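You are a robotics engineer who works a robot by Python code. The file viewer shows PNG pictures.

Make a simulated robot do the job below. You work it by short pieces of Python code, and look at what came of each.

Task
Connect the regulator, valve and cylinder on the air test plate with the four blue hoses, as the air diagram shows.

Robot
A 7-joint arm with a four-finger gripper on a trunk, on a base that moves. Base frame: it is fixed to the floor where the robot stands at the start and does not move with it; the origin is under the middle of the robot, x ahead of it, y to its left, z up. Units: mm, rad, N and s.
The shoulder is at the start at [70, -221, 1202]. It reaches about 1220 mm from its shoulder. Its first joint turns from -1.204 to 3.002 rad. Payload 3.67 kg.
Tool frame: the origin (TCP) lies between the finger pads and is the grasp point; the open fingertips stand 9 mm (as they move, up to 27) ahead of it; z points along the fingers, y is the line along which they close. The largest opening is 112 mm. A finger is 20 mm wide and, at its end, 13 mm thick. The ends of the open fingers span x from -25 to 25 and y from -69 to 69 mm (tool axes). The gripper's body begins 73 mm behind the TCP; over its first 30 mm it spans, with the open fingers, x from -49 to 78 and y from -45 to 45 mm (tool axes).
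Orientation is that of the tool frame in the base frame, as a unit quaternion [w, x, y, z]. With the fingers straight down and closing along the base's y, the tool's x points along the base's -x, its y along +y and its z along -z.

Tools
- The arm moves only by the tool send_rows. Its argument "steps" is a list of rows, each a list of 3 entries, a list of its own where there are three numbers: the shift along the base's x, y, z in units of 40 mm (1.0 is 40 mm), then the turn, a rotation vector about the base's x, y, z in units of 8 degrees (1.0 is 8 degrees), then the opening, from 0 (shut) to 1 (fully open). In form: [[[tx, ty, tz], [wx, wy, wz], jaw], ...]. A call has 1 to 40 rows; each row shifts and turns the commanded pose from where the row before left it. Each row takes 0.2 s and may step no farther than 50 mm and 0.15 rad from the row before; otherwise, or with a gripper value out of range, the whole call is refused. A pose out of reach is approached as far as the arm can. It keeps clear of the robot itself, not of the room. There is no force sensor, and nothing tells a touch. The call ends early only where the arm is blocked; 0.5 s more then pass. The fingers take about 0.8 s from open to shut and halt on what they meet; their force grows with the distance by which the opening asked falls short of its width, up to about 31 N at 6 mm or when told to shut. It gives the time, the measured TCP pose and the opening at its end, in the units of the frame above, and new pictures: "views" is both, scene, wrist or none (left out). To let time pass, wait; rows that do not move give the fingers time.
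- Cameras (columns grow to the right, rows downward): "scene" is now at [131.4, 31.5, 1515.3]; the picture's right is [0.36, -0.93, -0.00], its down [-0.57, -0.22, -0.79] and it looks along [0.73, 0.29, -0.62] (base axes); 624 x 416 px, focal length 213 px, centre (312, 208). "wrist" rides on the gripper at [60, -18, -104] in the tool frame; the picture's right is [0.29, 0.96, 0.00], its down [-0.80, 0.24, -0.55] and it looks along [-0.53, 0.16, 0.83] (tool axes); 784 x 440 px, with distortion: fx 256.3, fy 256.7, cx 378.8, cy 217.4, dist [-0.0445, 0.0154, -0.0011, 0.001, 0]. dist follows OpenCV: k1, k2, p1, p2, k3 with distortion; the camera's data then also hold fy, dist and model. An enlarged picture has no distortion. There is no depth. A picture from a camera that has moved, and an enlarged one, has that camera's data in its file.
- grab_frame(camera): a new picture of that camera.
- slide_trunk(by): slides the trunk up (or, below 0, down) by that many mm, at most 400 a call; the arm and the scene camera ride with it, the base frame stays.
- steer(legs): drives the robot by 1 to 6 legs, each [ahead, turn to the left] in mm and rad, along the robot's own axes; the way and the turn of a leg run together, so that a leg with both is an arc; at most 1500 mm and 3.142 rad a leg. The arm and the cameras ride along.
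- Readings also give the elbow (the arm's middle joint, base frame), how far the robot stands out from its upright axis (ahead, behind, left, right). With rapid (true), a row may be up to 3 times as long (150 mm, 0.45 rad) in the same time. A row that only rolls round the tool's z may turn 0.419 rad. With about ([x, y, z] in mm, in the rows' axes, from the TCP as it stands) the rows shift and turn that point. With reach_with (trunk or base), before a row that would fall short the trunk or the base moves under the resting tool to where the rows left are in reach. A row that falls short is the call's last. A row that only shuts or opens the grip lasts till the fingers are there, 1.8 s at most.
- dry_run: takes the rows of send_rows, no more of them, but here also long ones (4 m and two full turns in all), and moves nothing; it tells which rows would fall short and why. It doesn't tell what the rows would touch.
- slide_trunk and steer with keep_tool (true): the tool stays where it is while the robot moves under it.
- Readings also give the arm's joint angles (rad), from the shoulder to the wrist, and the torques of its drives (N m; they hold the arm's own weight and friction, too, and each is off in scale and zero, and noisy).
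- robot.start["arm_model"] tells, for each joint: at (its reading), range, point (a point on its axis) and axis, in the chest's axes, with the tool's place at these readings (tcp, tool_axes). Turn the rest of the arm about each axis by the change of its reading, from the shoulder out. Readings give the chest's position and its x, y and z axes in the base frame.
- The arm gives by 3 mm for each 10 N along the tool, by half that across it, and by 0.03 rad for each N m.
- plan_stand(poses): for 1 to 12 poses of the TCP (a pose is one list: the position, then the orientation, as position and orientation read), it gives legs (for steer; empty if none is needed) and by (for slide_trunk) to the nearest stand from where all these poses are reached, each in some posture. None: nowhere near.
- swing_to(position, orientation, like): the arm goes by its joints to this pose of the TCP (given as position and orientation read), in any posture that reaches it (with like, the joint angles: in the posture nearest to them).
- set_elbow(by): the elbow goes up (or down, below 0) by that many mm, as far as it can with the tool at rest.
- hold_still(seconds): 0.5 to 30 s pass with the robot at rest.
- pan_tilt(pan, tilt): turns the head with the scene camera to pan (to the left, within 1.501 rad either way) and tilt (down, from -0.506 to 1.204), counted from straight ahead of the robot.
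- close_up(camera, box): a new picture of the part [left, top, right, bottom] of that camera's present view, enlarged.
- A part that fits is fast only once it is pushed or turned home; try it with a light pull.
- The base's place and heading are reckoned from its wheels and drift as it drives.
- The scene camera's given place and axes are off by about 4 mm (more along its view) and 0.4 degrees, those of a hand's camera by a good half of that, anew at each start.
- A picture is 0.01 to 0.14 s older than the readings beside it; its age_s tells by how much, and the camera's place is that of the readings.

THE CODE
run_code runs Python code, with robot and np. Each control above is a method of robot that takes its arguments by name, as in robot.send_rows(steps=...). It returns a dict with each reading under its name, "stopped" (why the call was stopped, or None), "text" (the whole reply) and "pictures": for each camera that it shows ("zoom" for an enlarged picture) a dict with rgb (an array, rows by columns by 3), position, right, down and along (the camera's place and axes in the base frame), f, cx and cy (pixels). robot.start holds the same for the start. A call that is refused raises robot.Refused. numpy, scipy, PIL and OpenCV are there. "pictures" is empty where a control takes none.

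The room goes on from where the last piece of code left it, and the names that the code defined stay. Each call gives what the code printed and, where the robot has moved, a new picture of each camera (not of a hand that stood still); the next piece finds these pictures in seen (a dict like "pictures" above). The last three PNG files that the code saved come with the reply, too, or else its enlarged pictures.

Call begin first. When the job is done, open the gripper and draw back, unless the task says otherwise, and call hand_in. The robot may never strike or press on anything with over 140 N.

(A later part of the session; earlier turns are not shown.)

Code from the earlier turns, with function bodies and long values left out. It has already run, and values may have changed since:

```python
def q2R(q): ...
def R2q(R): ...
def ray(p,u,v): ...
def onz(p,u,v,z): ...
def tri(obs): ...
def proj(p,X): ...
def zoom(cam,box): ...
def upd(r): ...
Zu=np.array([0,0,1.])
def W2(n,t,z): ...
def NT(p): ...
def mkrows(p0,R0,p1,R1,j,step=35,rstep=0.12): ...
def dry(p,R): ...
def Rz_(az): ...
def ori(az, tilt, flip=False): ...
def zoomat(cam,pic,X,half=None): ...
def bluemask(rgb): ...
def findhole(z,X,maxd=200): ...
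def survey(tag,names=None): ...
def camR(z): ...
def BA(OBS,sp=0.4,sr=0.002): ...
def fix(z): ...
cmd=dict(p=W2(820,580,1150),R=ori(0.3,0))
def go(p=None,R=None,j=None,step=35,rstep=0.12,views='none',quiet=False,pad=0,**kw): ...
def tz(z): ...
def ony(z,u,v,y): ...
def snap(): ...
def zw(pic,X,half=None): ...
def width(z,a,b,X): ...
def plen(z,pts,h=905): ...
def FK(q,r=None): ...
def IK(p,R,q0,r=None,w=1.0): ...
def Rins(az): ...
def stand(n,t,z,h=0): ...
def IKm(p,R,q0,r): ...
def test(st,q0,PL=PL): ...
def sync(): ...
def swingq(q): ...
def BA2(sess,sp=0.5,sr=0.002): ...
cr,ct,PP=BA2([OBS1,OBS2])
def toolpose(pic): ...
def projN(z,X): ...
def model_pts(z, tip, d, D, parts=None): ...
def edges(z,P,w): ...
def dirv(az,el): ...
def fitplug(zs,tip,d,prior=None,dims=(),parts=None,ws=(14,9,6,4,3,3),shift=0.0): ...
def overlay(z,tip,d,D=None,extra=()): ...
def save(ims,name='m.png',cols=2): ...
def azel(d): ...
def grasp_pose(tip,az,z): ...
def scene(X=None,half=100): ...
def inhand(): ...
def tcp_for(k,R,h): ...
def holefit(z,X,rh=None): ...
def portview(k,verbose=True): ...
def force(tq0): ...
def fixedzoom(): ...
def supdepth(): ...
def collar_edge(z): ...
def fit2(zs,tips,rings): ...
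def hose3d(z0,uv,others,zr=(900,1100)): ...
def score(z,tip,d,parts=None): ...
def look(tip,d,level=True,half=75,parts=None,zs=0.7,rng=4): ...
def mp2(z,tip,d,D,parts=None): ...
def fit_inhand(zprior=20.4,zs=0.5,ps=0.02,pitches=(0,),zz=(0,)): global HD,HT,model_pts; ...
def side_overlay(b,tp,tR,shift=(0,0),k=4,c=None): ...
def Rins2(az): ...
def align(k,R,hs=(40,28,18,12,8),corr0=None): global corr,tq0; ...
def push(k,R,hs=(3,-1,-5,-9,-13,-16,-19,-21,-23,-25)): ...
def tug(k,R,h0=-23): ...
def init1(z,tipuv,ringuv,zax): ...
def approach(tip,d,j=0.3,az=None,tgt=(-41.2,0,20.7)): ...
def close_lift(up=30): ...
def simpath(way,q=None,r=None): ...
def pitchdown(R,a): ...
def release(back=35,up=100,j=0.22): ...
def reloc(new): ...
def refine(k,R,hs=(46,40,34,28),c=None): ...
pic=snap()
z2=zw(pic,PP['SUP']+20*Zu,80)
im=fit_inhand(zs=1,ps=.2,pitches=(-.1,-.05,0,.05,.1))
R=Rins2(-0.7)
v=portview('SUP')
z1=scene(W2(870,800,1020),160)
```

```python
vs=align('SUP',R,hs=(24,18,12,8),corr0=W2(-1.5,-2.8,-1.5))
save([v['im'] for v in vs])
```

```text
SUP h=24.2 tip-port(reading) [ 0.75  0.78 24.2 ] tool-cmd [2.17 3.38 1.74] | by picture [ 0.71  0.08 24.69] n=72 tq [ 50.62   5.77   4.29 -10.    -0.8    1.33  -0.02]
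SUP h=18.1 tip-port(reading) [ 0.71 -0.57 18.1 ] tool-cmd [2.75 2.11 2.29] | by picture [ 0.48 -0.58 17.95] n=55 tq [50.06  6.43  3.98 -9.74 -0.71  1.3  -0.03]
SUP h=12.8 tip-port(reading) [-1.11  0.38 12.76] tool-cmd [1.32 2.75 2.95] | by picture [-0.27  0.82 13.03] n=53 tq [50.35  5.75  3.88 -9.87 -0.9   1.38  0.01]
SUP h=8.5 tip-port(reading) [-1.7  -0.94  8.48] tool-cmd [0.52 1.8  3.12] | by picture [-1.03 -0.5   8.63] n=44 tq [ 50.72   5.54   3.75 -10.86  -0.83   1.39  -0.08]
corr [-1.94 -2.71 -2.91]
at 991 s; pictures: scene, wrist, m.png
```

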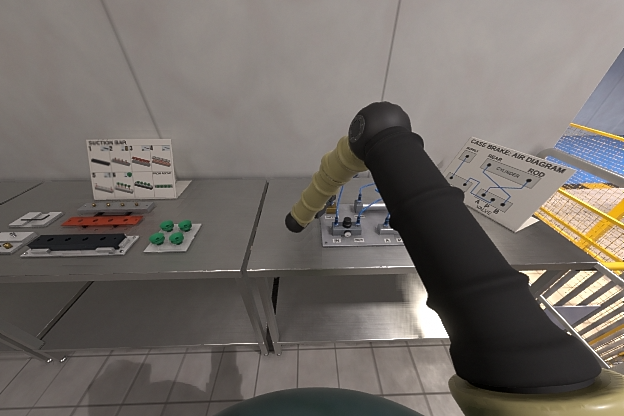

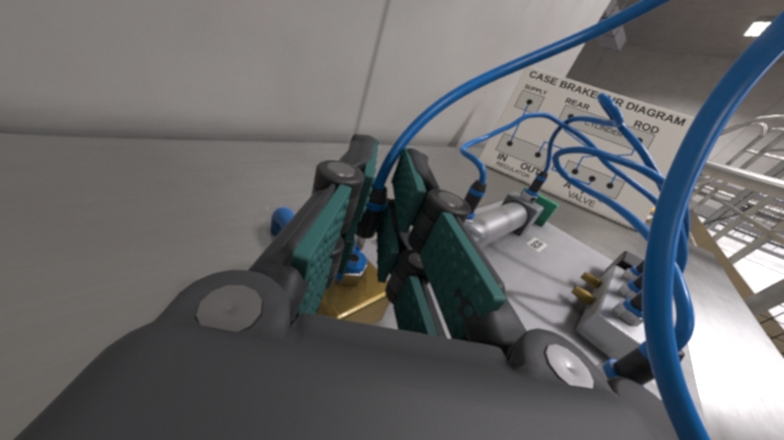

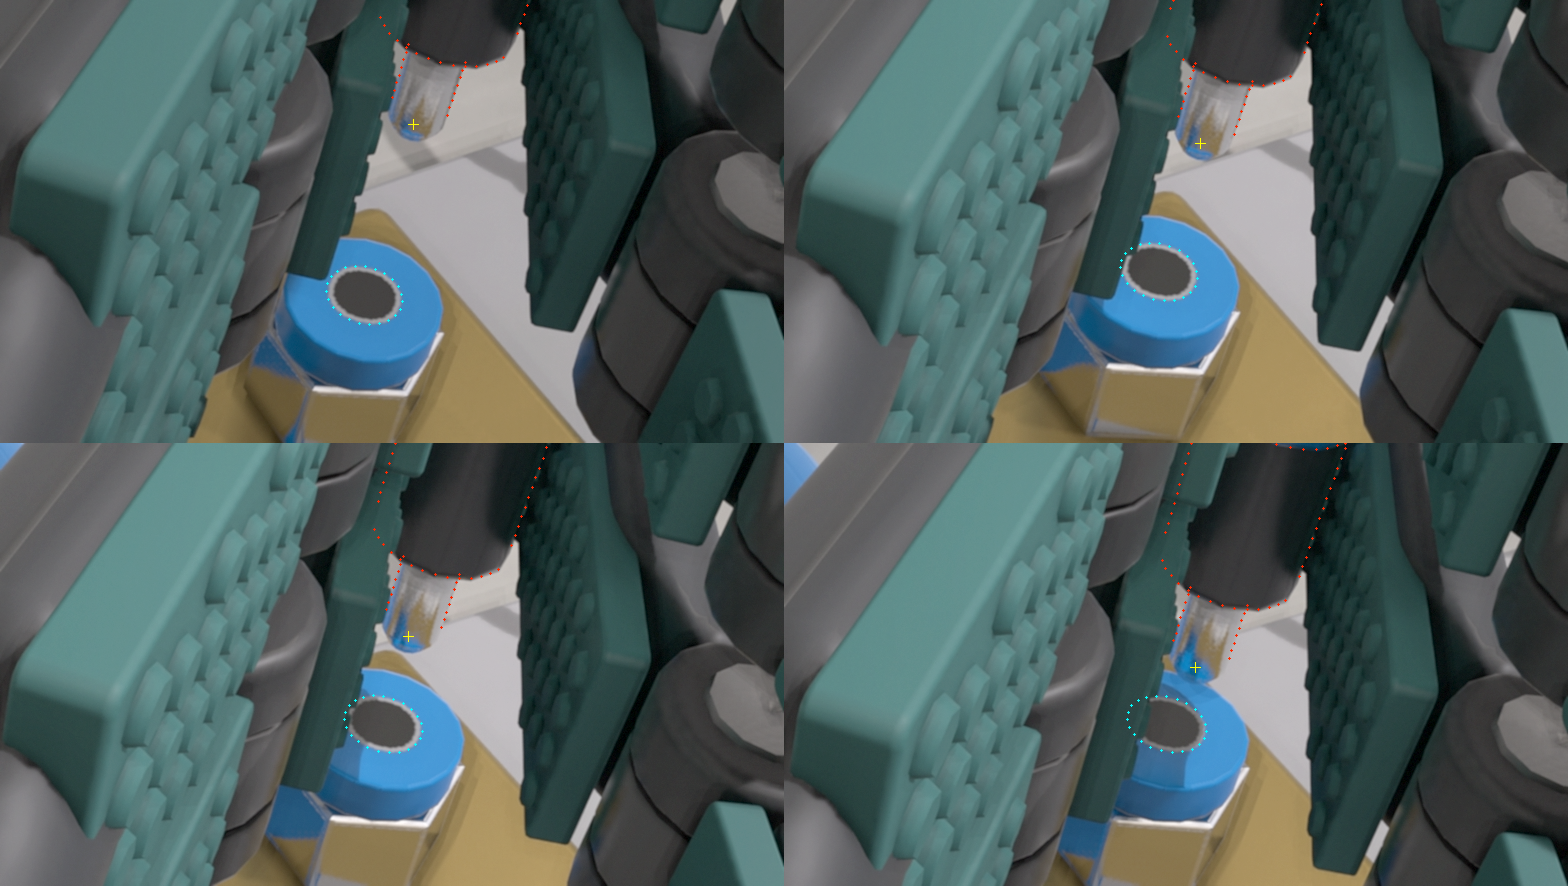

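```python
vs=push('SUP',R)
save([vs[i]['im'] for i in (0,1,len(vs)//2,-1)])
```

```text
3 tip-port [ 1.25 -1.1   3.23] F [ 0.18  0.27 -0.  ]
-1 tip-port [ 0.7   0.21 -1.19] F [-0.75  0.5   0.37]
-5 tip-port [-0.76 -0.93 -4.09] F [ 0.7  -2.75 -3.16]
-9 tip-port [-0.39  0.41 -7.49] F [-0.44 -0.68 -4.02]
-13 tip-port [ 1.   -0.53 -8.67] F [-0.45 -0.15 -8.69]
-16 tip-port [ 0.03  0.02 -9.46] F [ -1.73  -1.33 -12.33]
-19 tip-port [ -0.6   -0.73 -14.06] F [  0.15  -1.99 -11.65]
-21 tip-port [  0.28  -0.56 -12.17] F [ -0.13  -2.09 -15.72]
-23 tip-port [  0.29  -1.13 -12.28] F [ -2.3   -2.32 -20.71]
at 1001 s; pictures: scene, wrist, m.png
```

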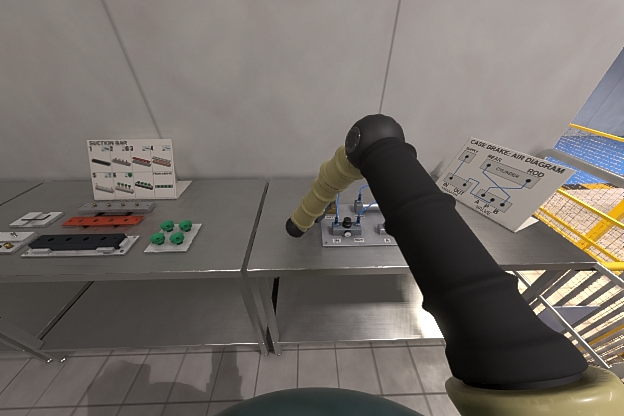

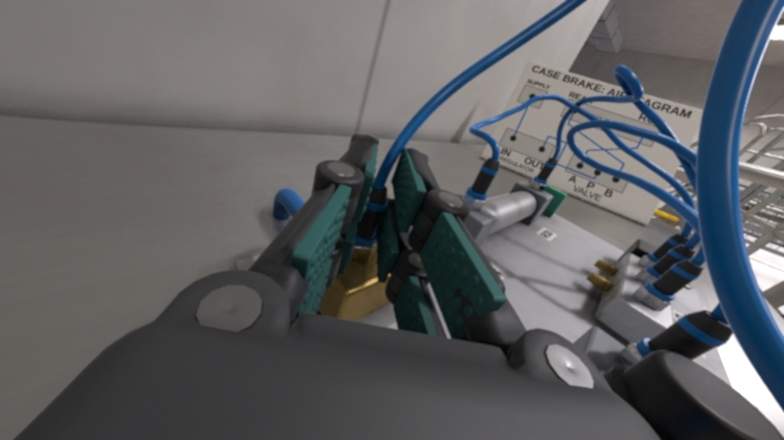

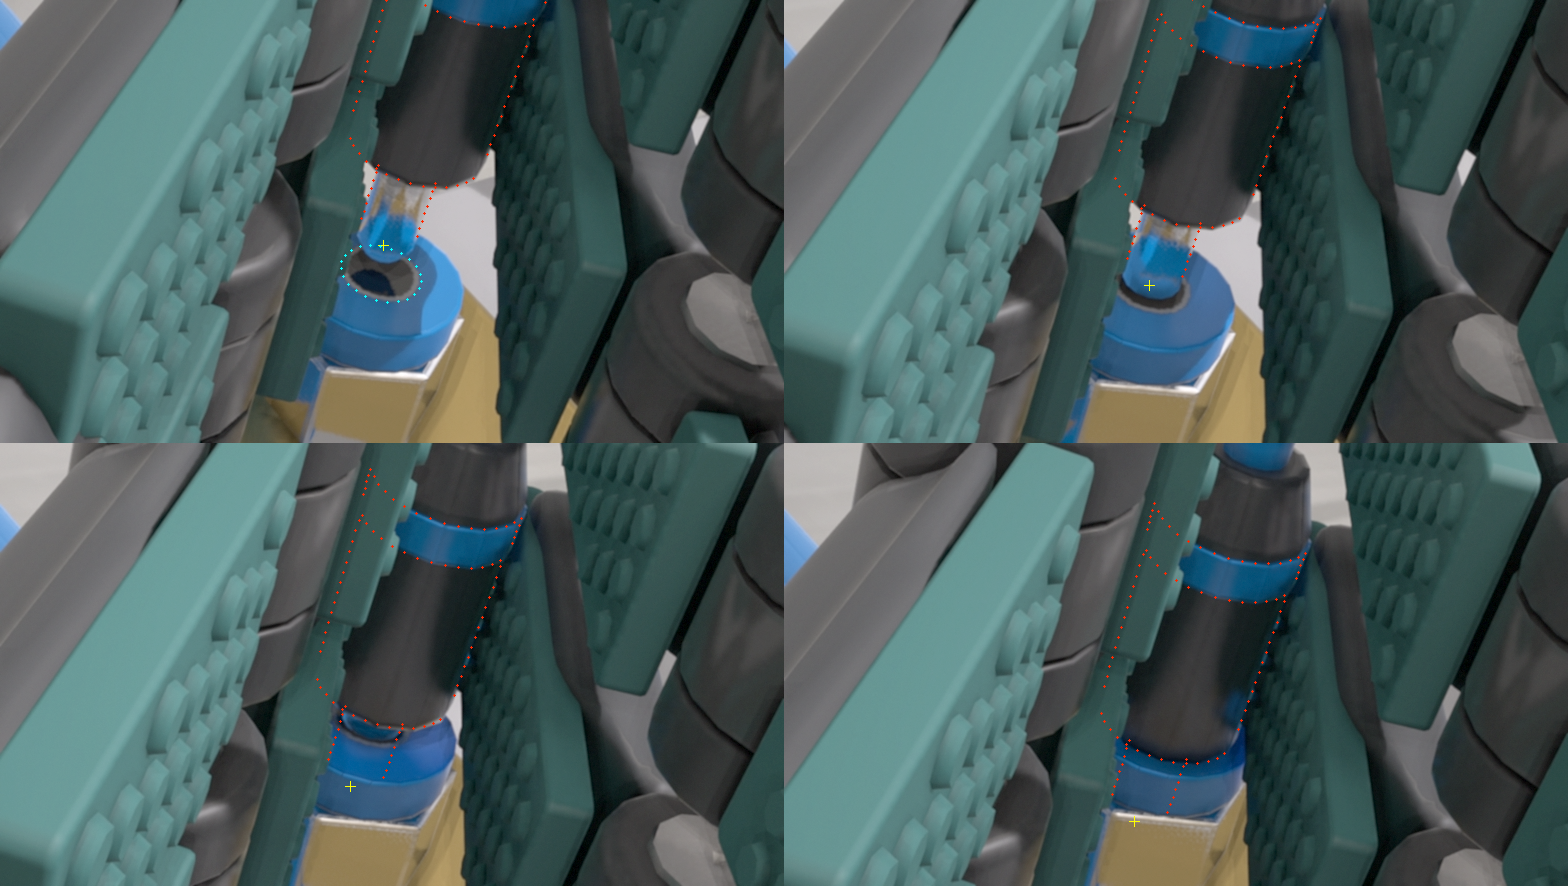

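```python
ims=tug('SUP',R,-23)
ims.append(fixedzoom()['rgb'])
save(ims)
```

```text
pull -14.5 [-0.57  0.66 -2.74] 986.1
pull -12.5 [0.04 0.74 2.79] 986.2
pull -11.5 [1.45 0.44 6.78] 986.3
seat -23 [  1.59   0.49 -19.31] 985.8
seat -15 [ 0.04  0.13 -2.82] 986.1
at 1009 s; pictures: scene, wrist, m.png
```

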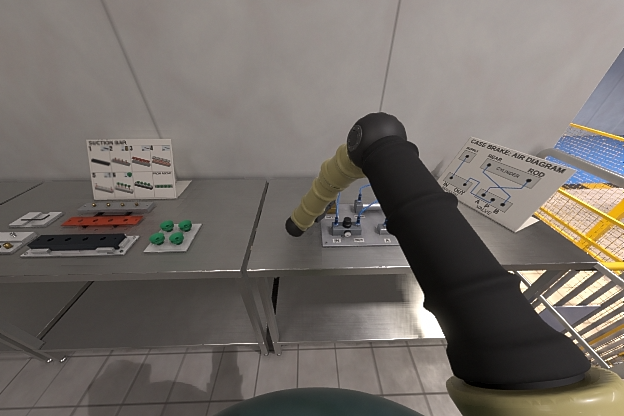

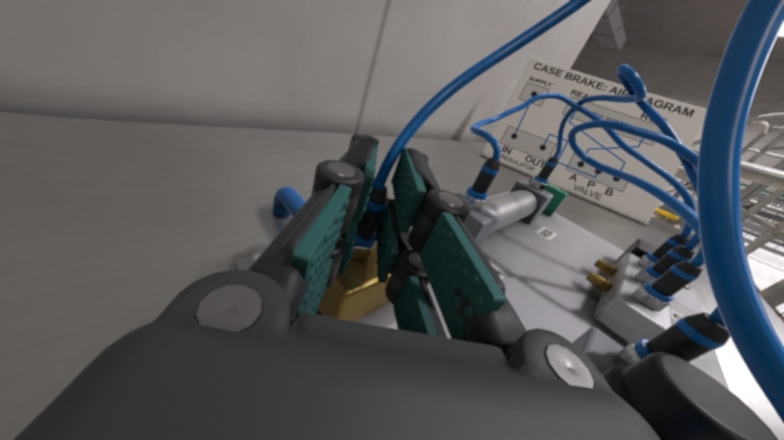

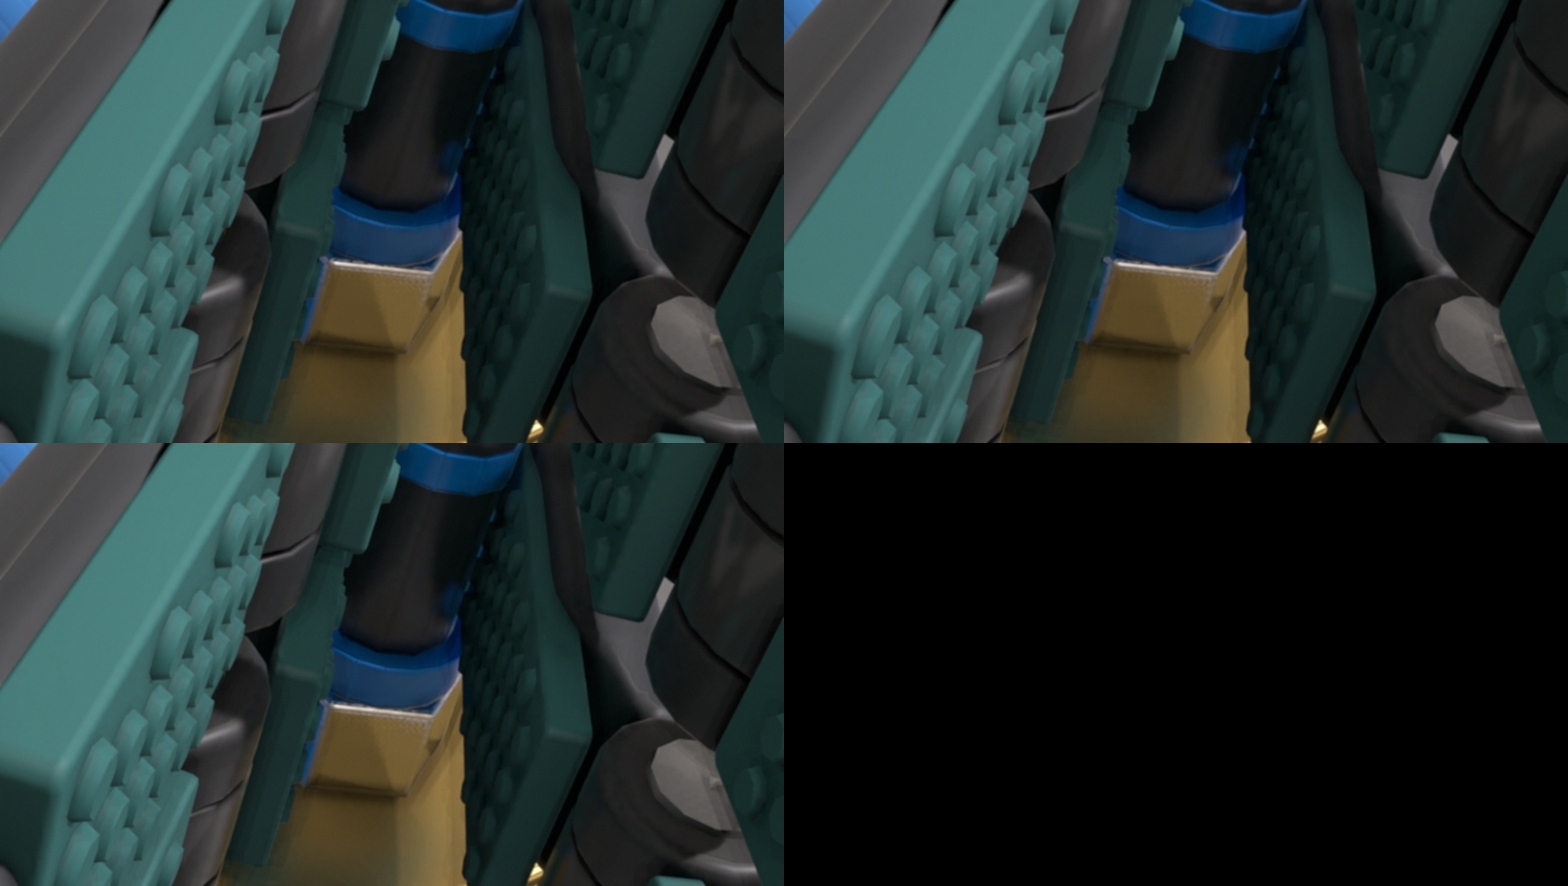

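```python
go(j=0.22,pad=3,quiet=True)
go(cmd['p']-50*cmd['R'][:,2]+6*Zu,step=6)
go(cmd['p']-25*cmd['R'][:,2]+W2(0,20,15),step=6)
pic=snap()
ims=[zw(pic,PP[k]+10*Zu,45)['rgb'] for k in ('SUP','REAR','ROD','A')]
save(ims)
```

```text
at [866.12 832.75 991.7 ] err [1.5  1.59 4.18] rerr [ 5. -5. -1.] gap 24.3 q [ 1.96 -0.15  0.47  1.58  0.89  1.66  2.61] elb [ 531.  763. 1386.]
at [ 847.77  869.89 1003.9 ] err [2.28 2.63 1.8 ] rerr [ 5. -5. -4.] gap 24.3 q [ 1.97 -0.18  0.51  1.59  0.93  1.7   2.59] elb [ 526.  779. 1394.]
at 1014 s; pictures: scene, wrist, m.png
```

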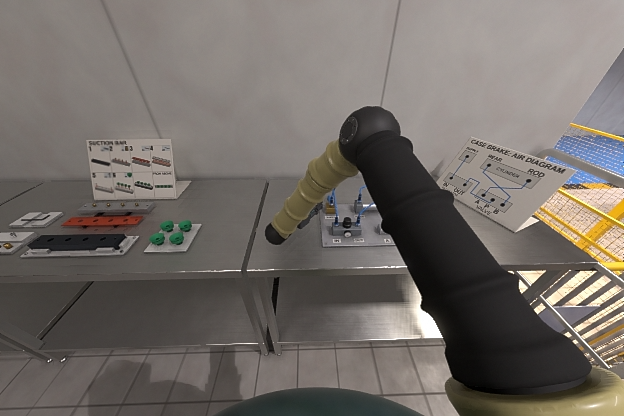

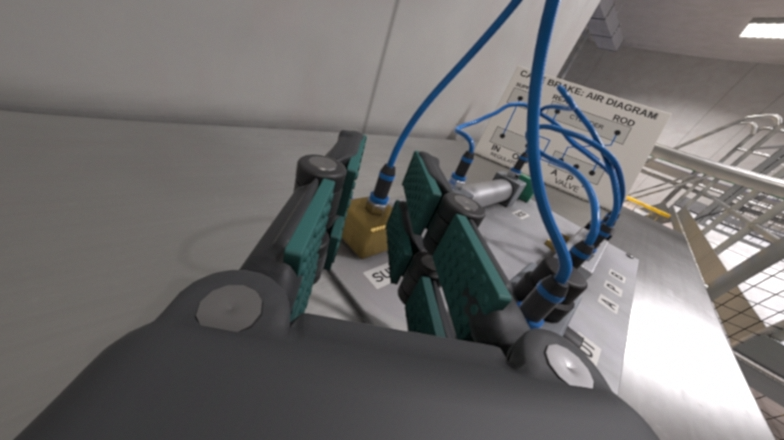

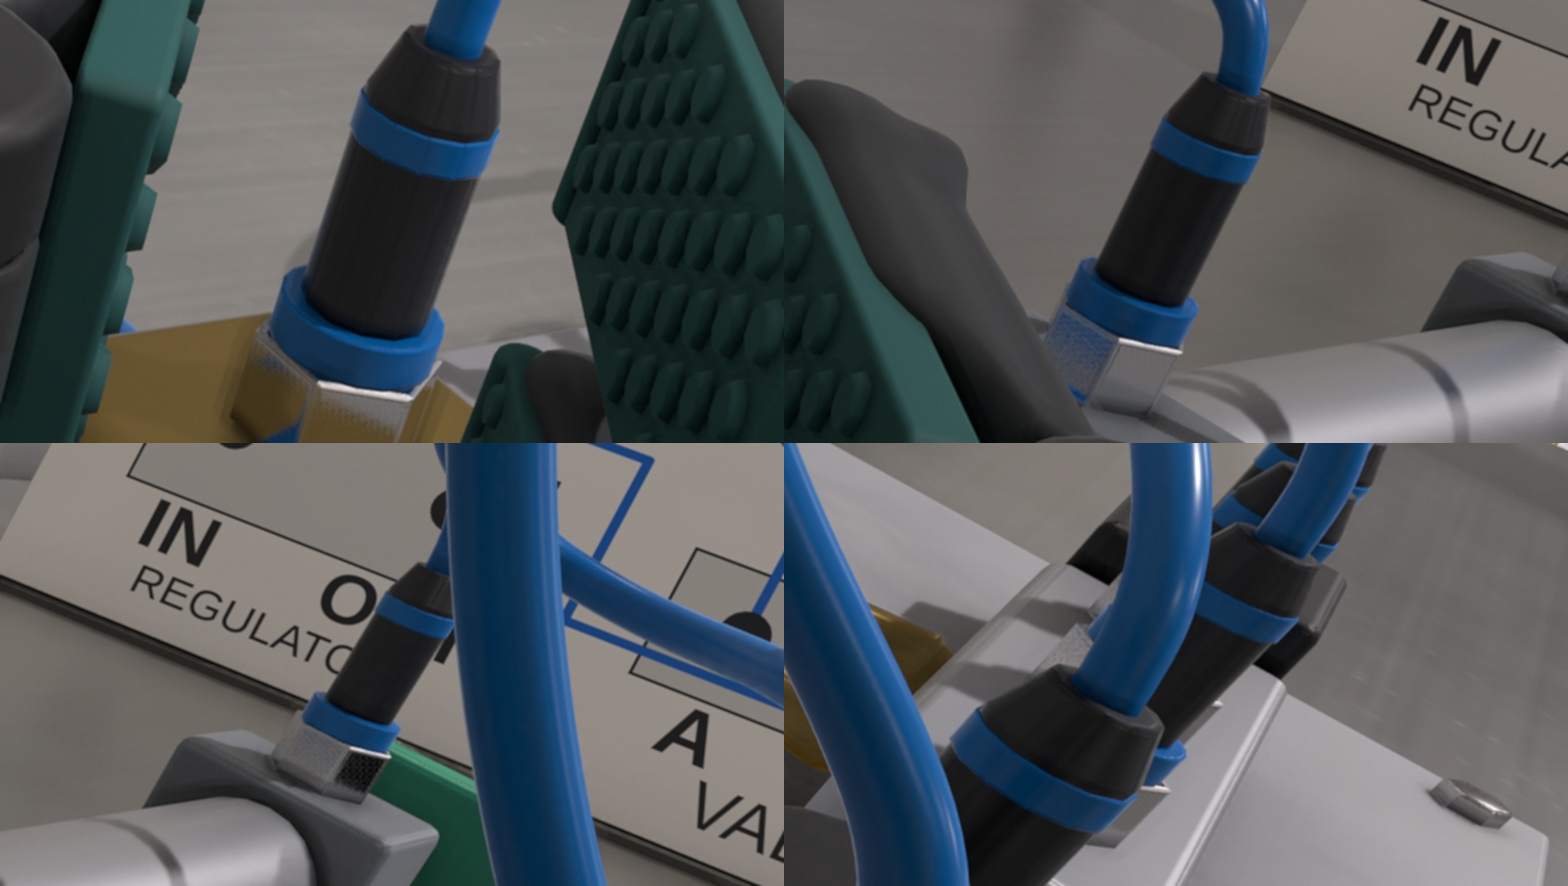

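```python
R1=Rins(-0.7)
go(W2(800,930,1020),R1,step=10)
simpath([(W2(700,930,1020),R1),(W2(640,830,1010),R1)])
dry(W2(700,930,1020),R1)
```

```text
at [ 800.56  932.39 1021.2 ] err [0.56 2.39 1.2 ] rerr [  5. -10.  -1.] gap 24.3 q [ 2.01 -0.24  0.6   1.64  1.    1.77  2.59] elb [ 512.  814. 1408.]
[ 700.  930. 1020.] [ 2.05 -0.24  0.66  1.86  1.08  1.91  2.72] 0.0 [ 501.  816. 1426.]
[ 640.  830. 1010.] [ 2.07 -0.14  0.6   2.1   1.05  1.96  2.9 ] 0.0 [ 507.  761. 1441.]
every row is in reach
at 1016 s; pictures: scene, wrist
```

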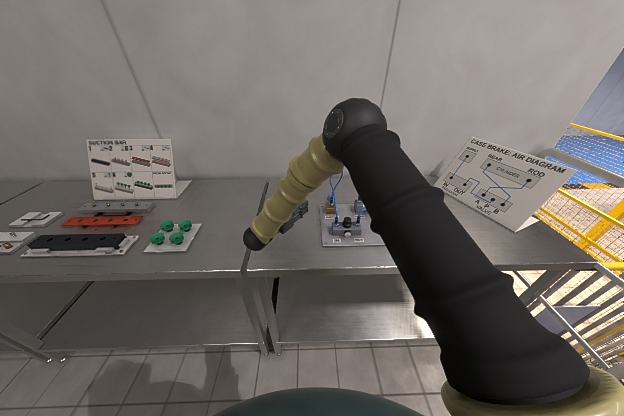

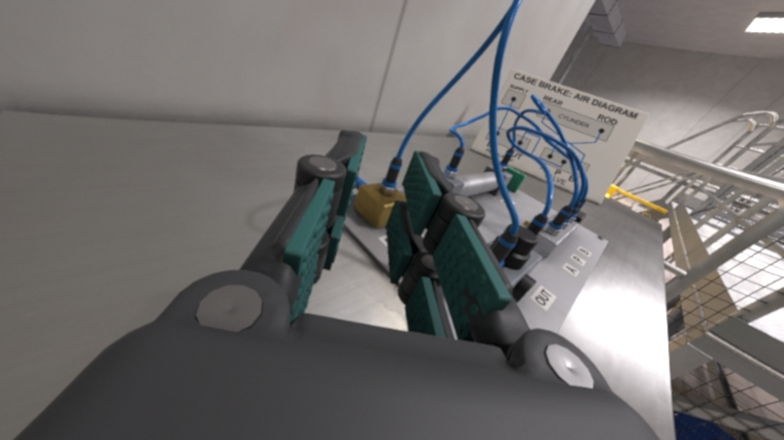

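```python
go(W2(700,930,1020),R1,j=1.0,step=12)
go(W2(650,830,1010),R1,step=12)
pic=snap()
ims=[zw(pic,PP[k]+10*Zu,40)['rgb'] for k in ('IN','OUT','A','P','B')]
save(ims)
```

```text
at [ 702.47  933.04 1020.6 ] err [2.47 3.04 0.6 ] rerr [ 3. -1.  0.] gap 111.6 q [ 2.05 -0.24  0.67  1.85  1.08  1.91  2.72] elb [ 502.  817. 1428.]
at [ 651.8   833.85 1010.  ] err [1.8  3.85 0.  ] rerr [ 7. -0.  5.] gap 111.6 q [ 2.07 -0.14  0.59  2.08  1.04  1.94  2.88] elb [ 507.  760. 1444.]
at 1022 s; pictures: scene, wrist, m.png
```

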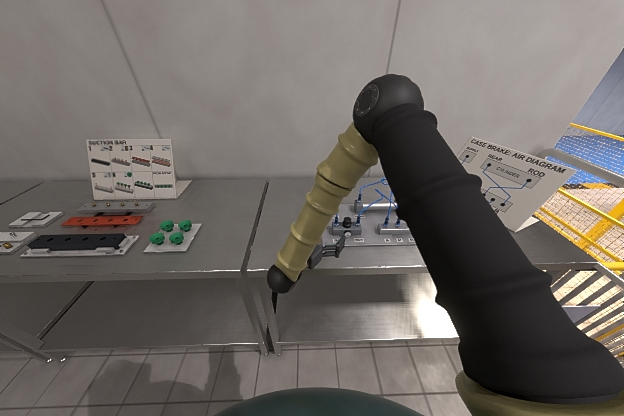

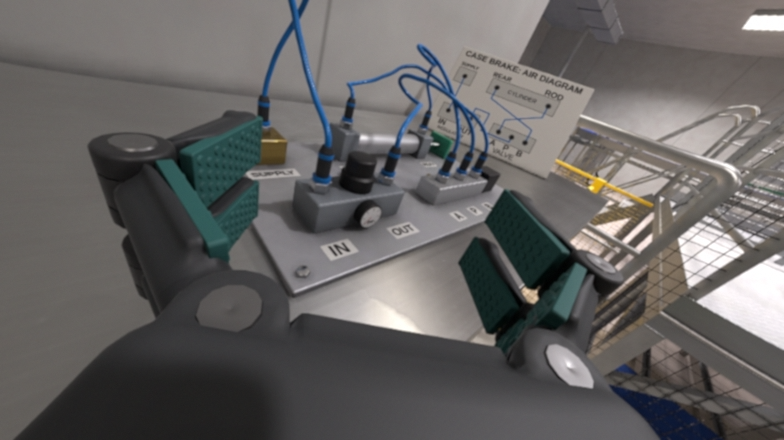

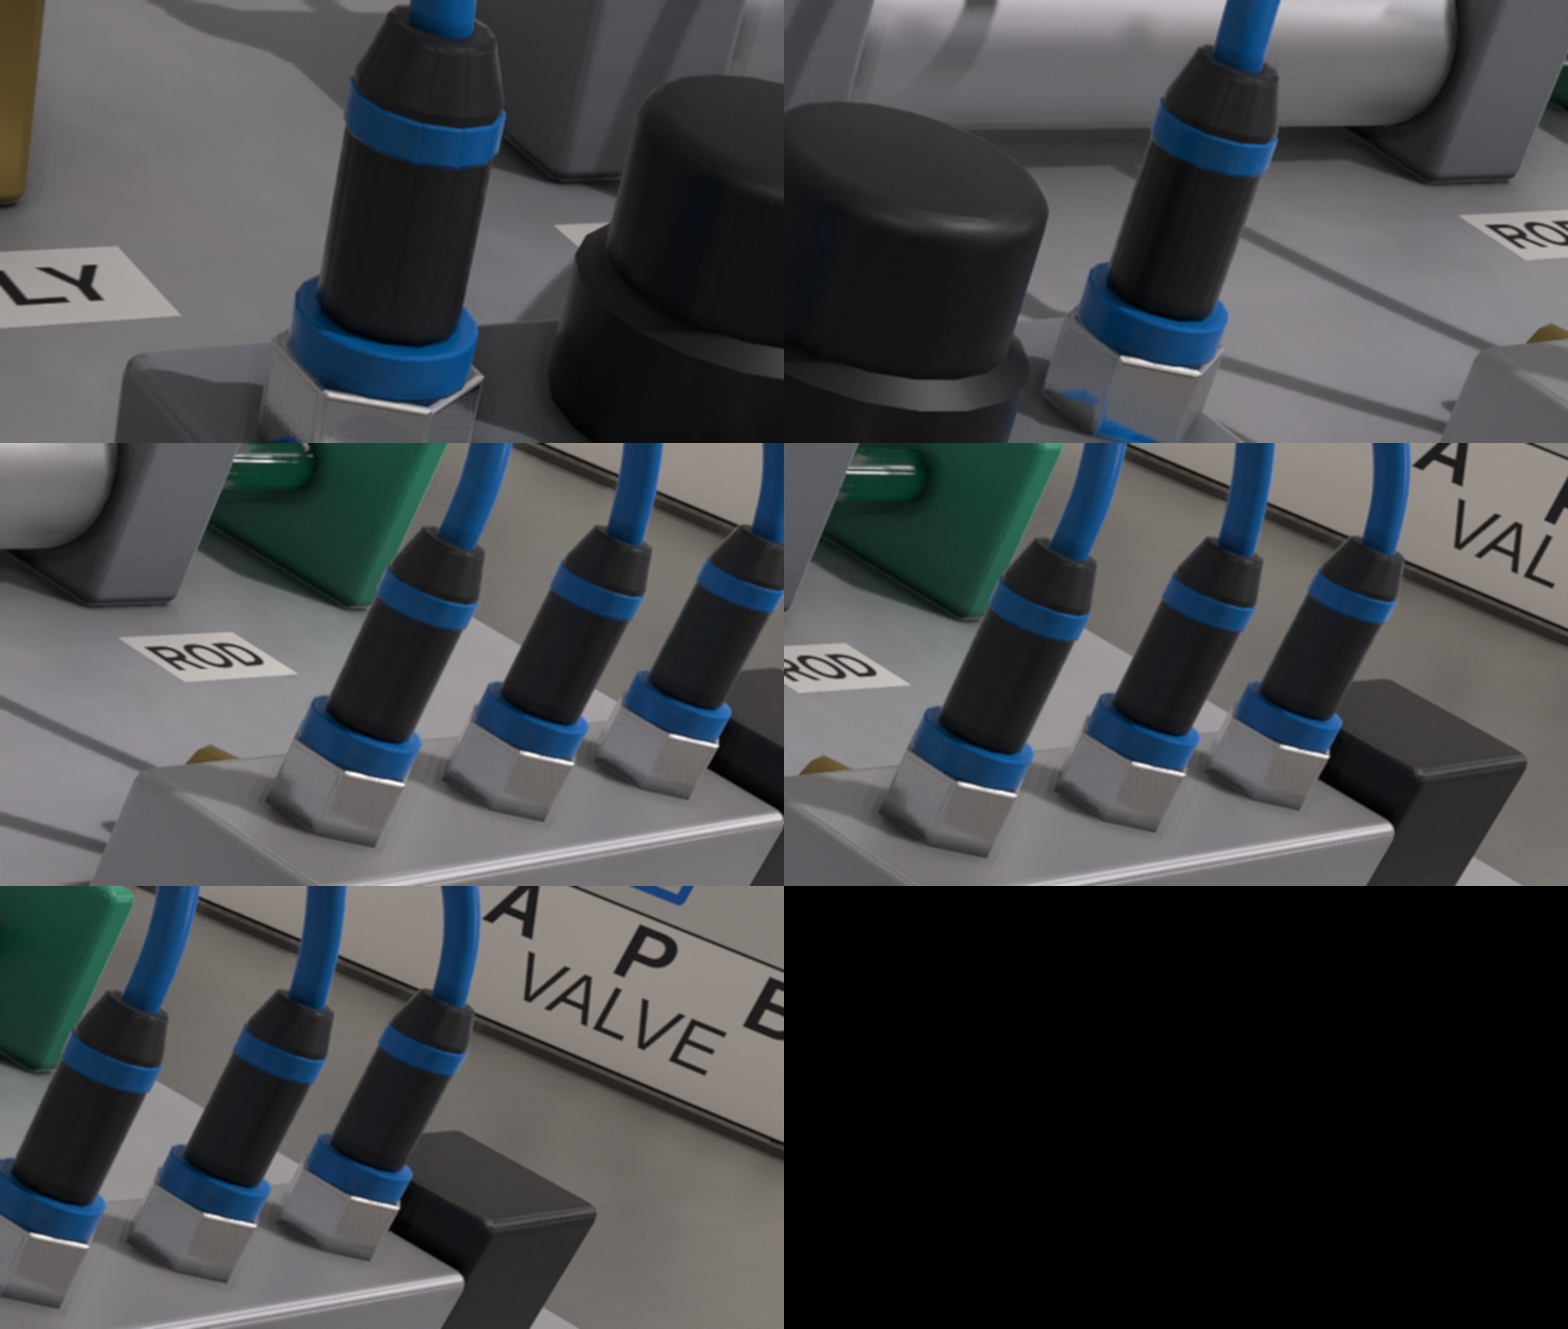

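```python
za=zoom('wrist',[420,40,610,185]); zb=zoom('wrist',[300,30,540,210])
go(W2(660,960,1130),R1,step=15)
robot.hold_still(seconds=3)
go(W2(680,1030,1180),R1,step=15)
z1=scene(W2(840,620,1020),130)
pic=snap()
zc=zw(pic,W2(840,620,1030),260)
save([za['rgb'],zb['rgb'],z1['rgb'],zc['rgb']])
```

```text
at [ 660.93  962.39 1131.2 ] err [0.93 2.39 1.2 ] rerr [4. 0. 2.] gap 111.6 q [ 2.23 -0.21  0.82  1.94  1.18  1.96  2.63] elb [ 456.  807. 1511.]
at [ 680.51 1033.27 1182.3 ] err [0.51 3.27 2.3 ] rerr [6. 1. 0.] gap 111.6 q [ 2.27 -0.28  0.89  1.79  1.21  1.94  2.49] elb [ 437.  840. 1518.]
at 1030 s; pictures: scene, wrist, m.png
```

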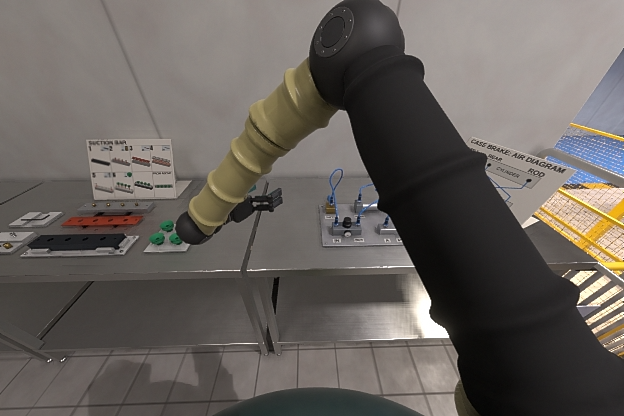

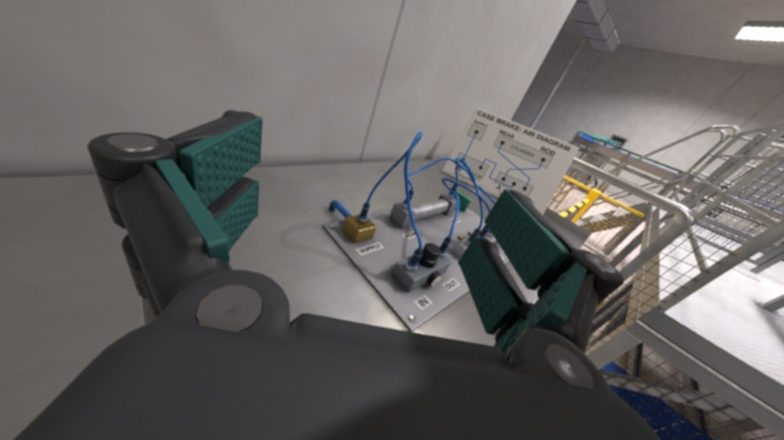

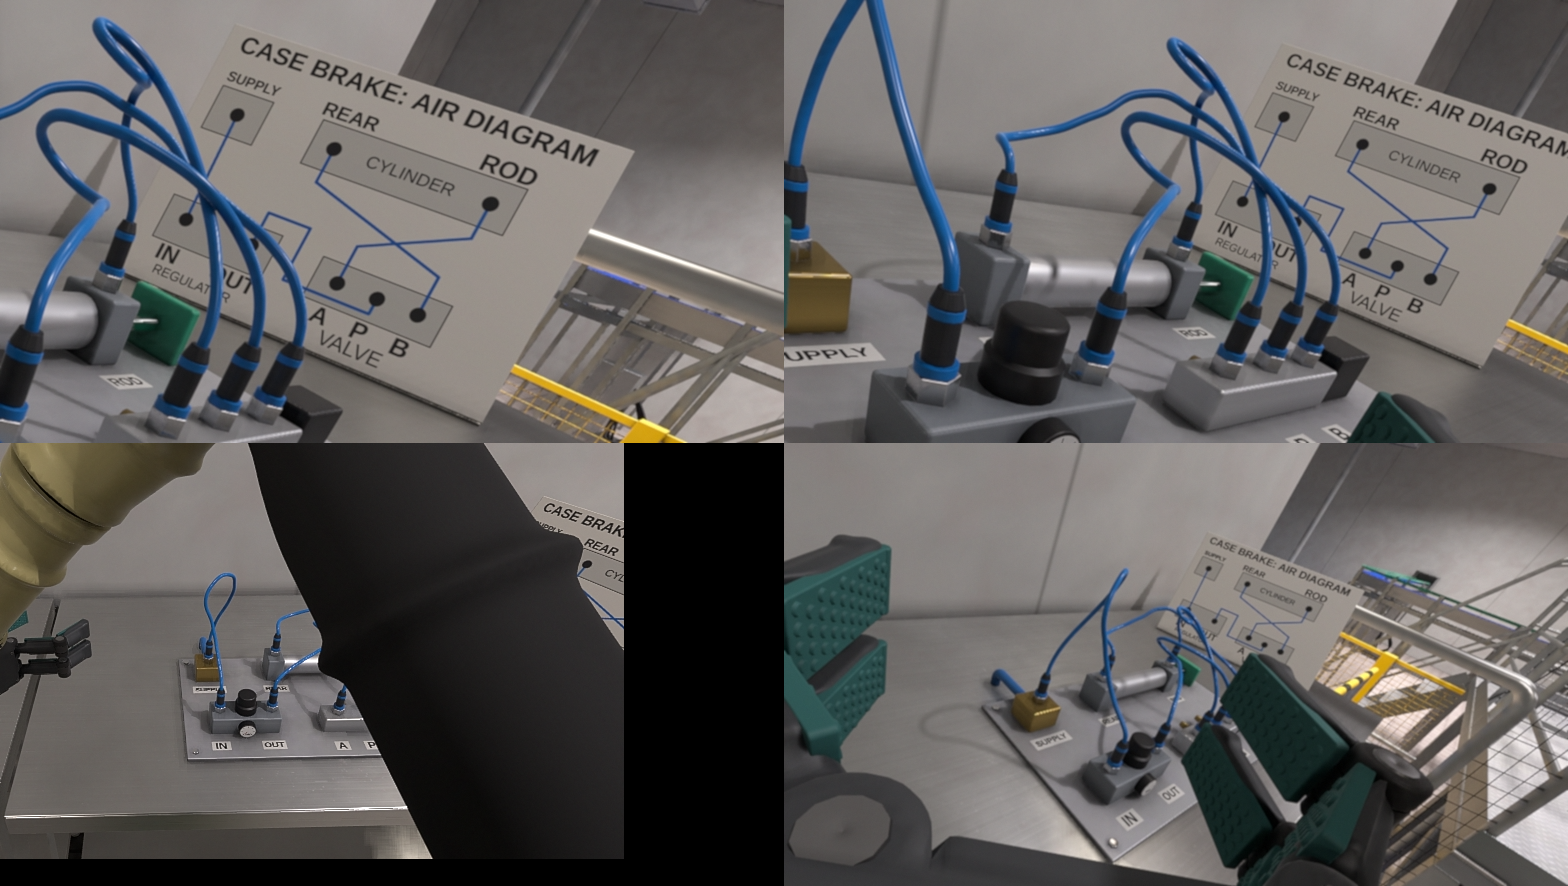

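Request:
hand_in()

```text
Handed in.
```

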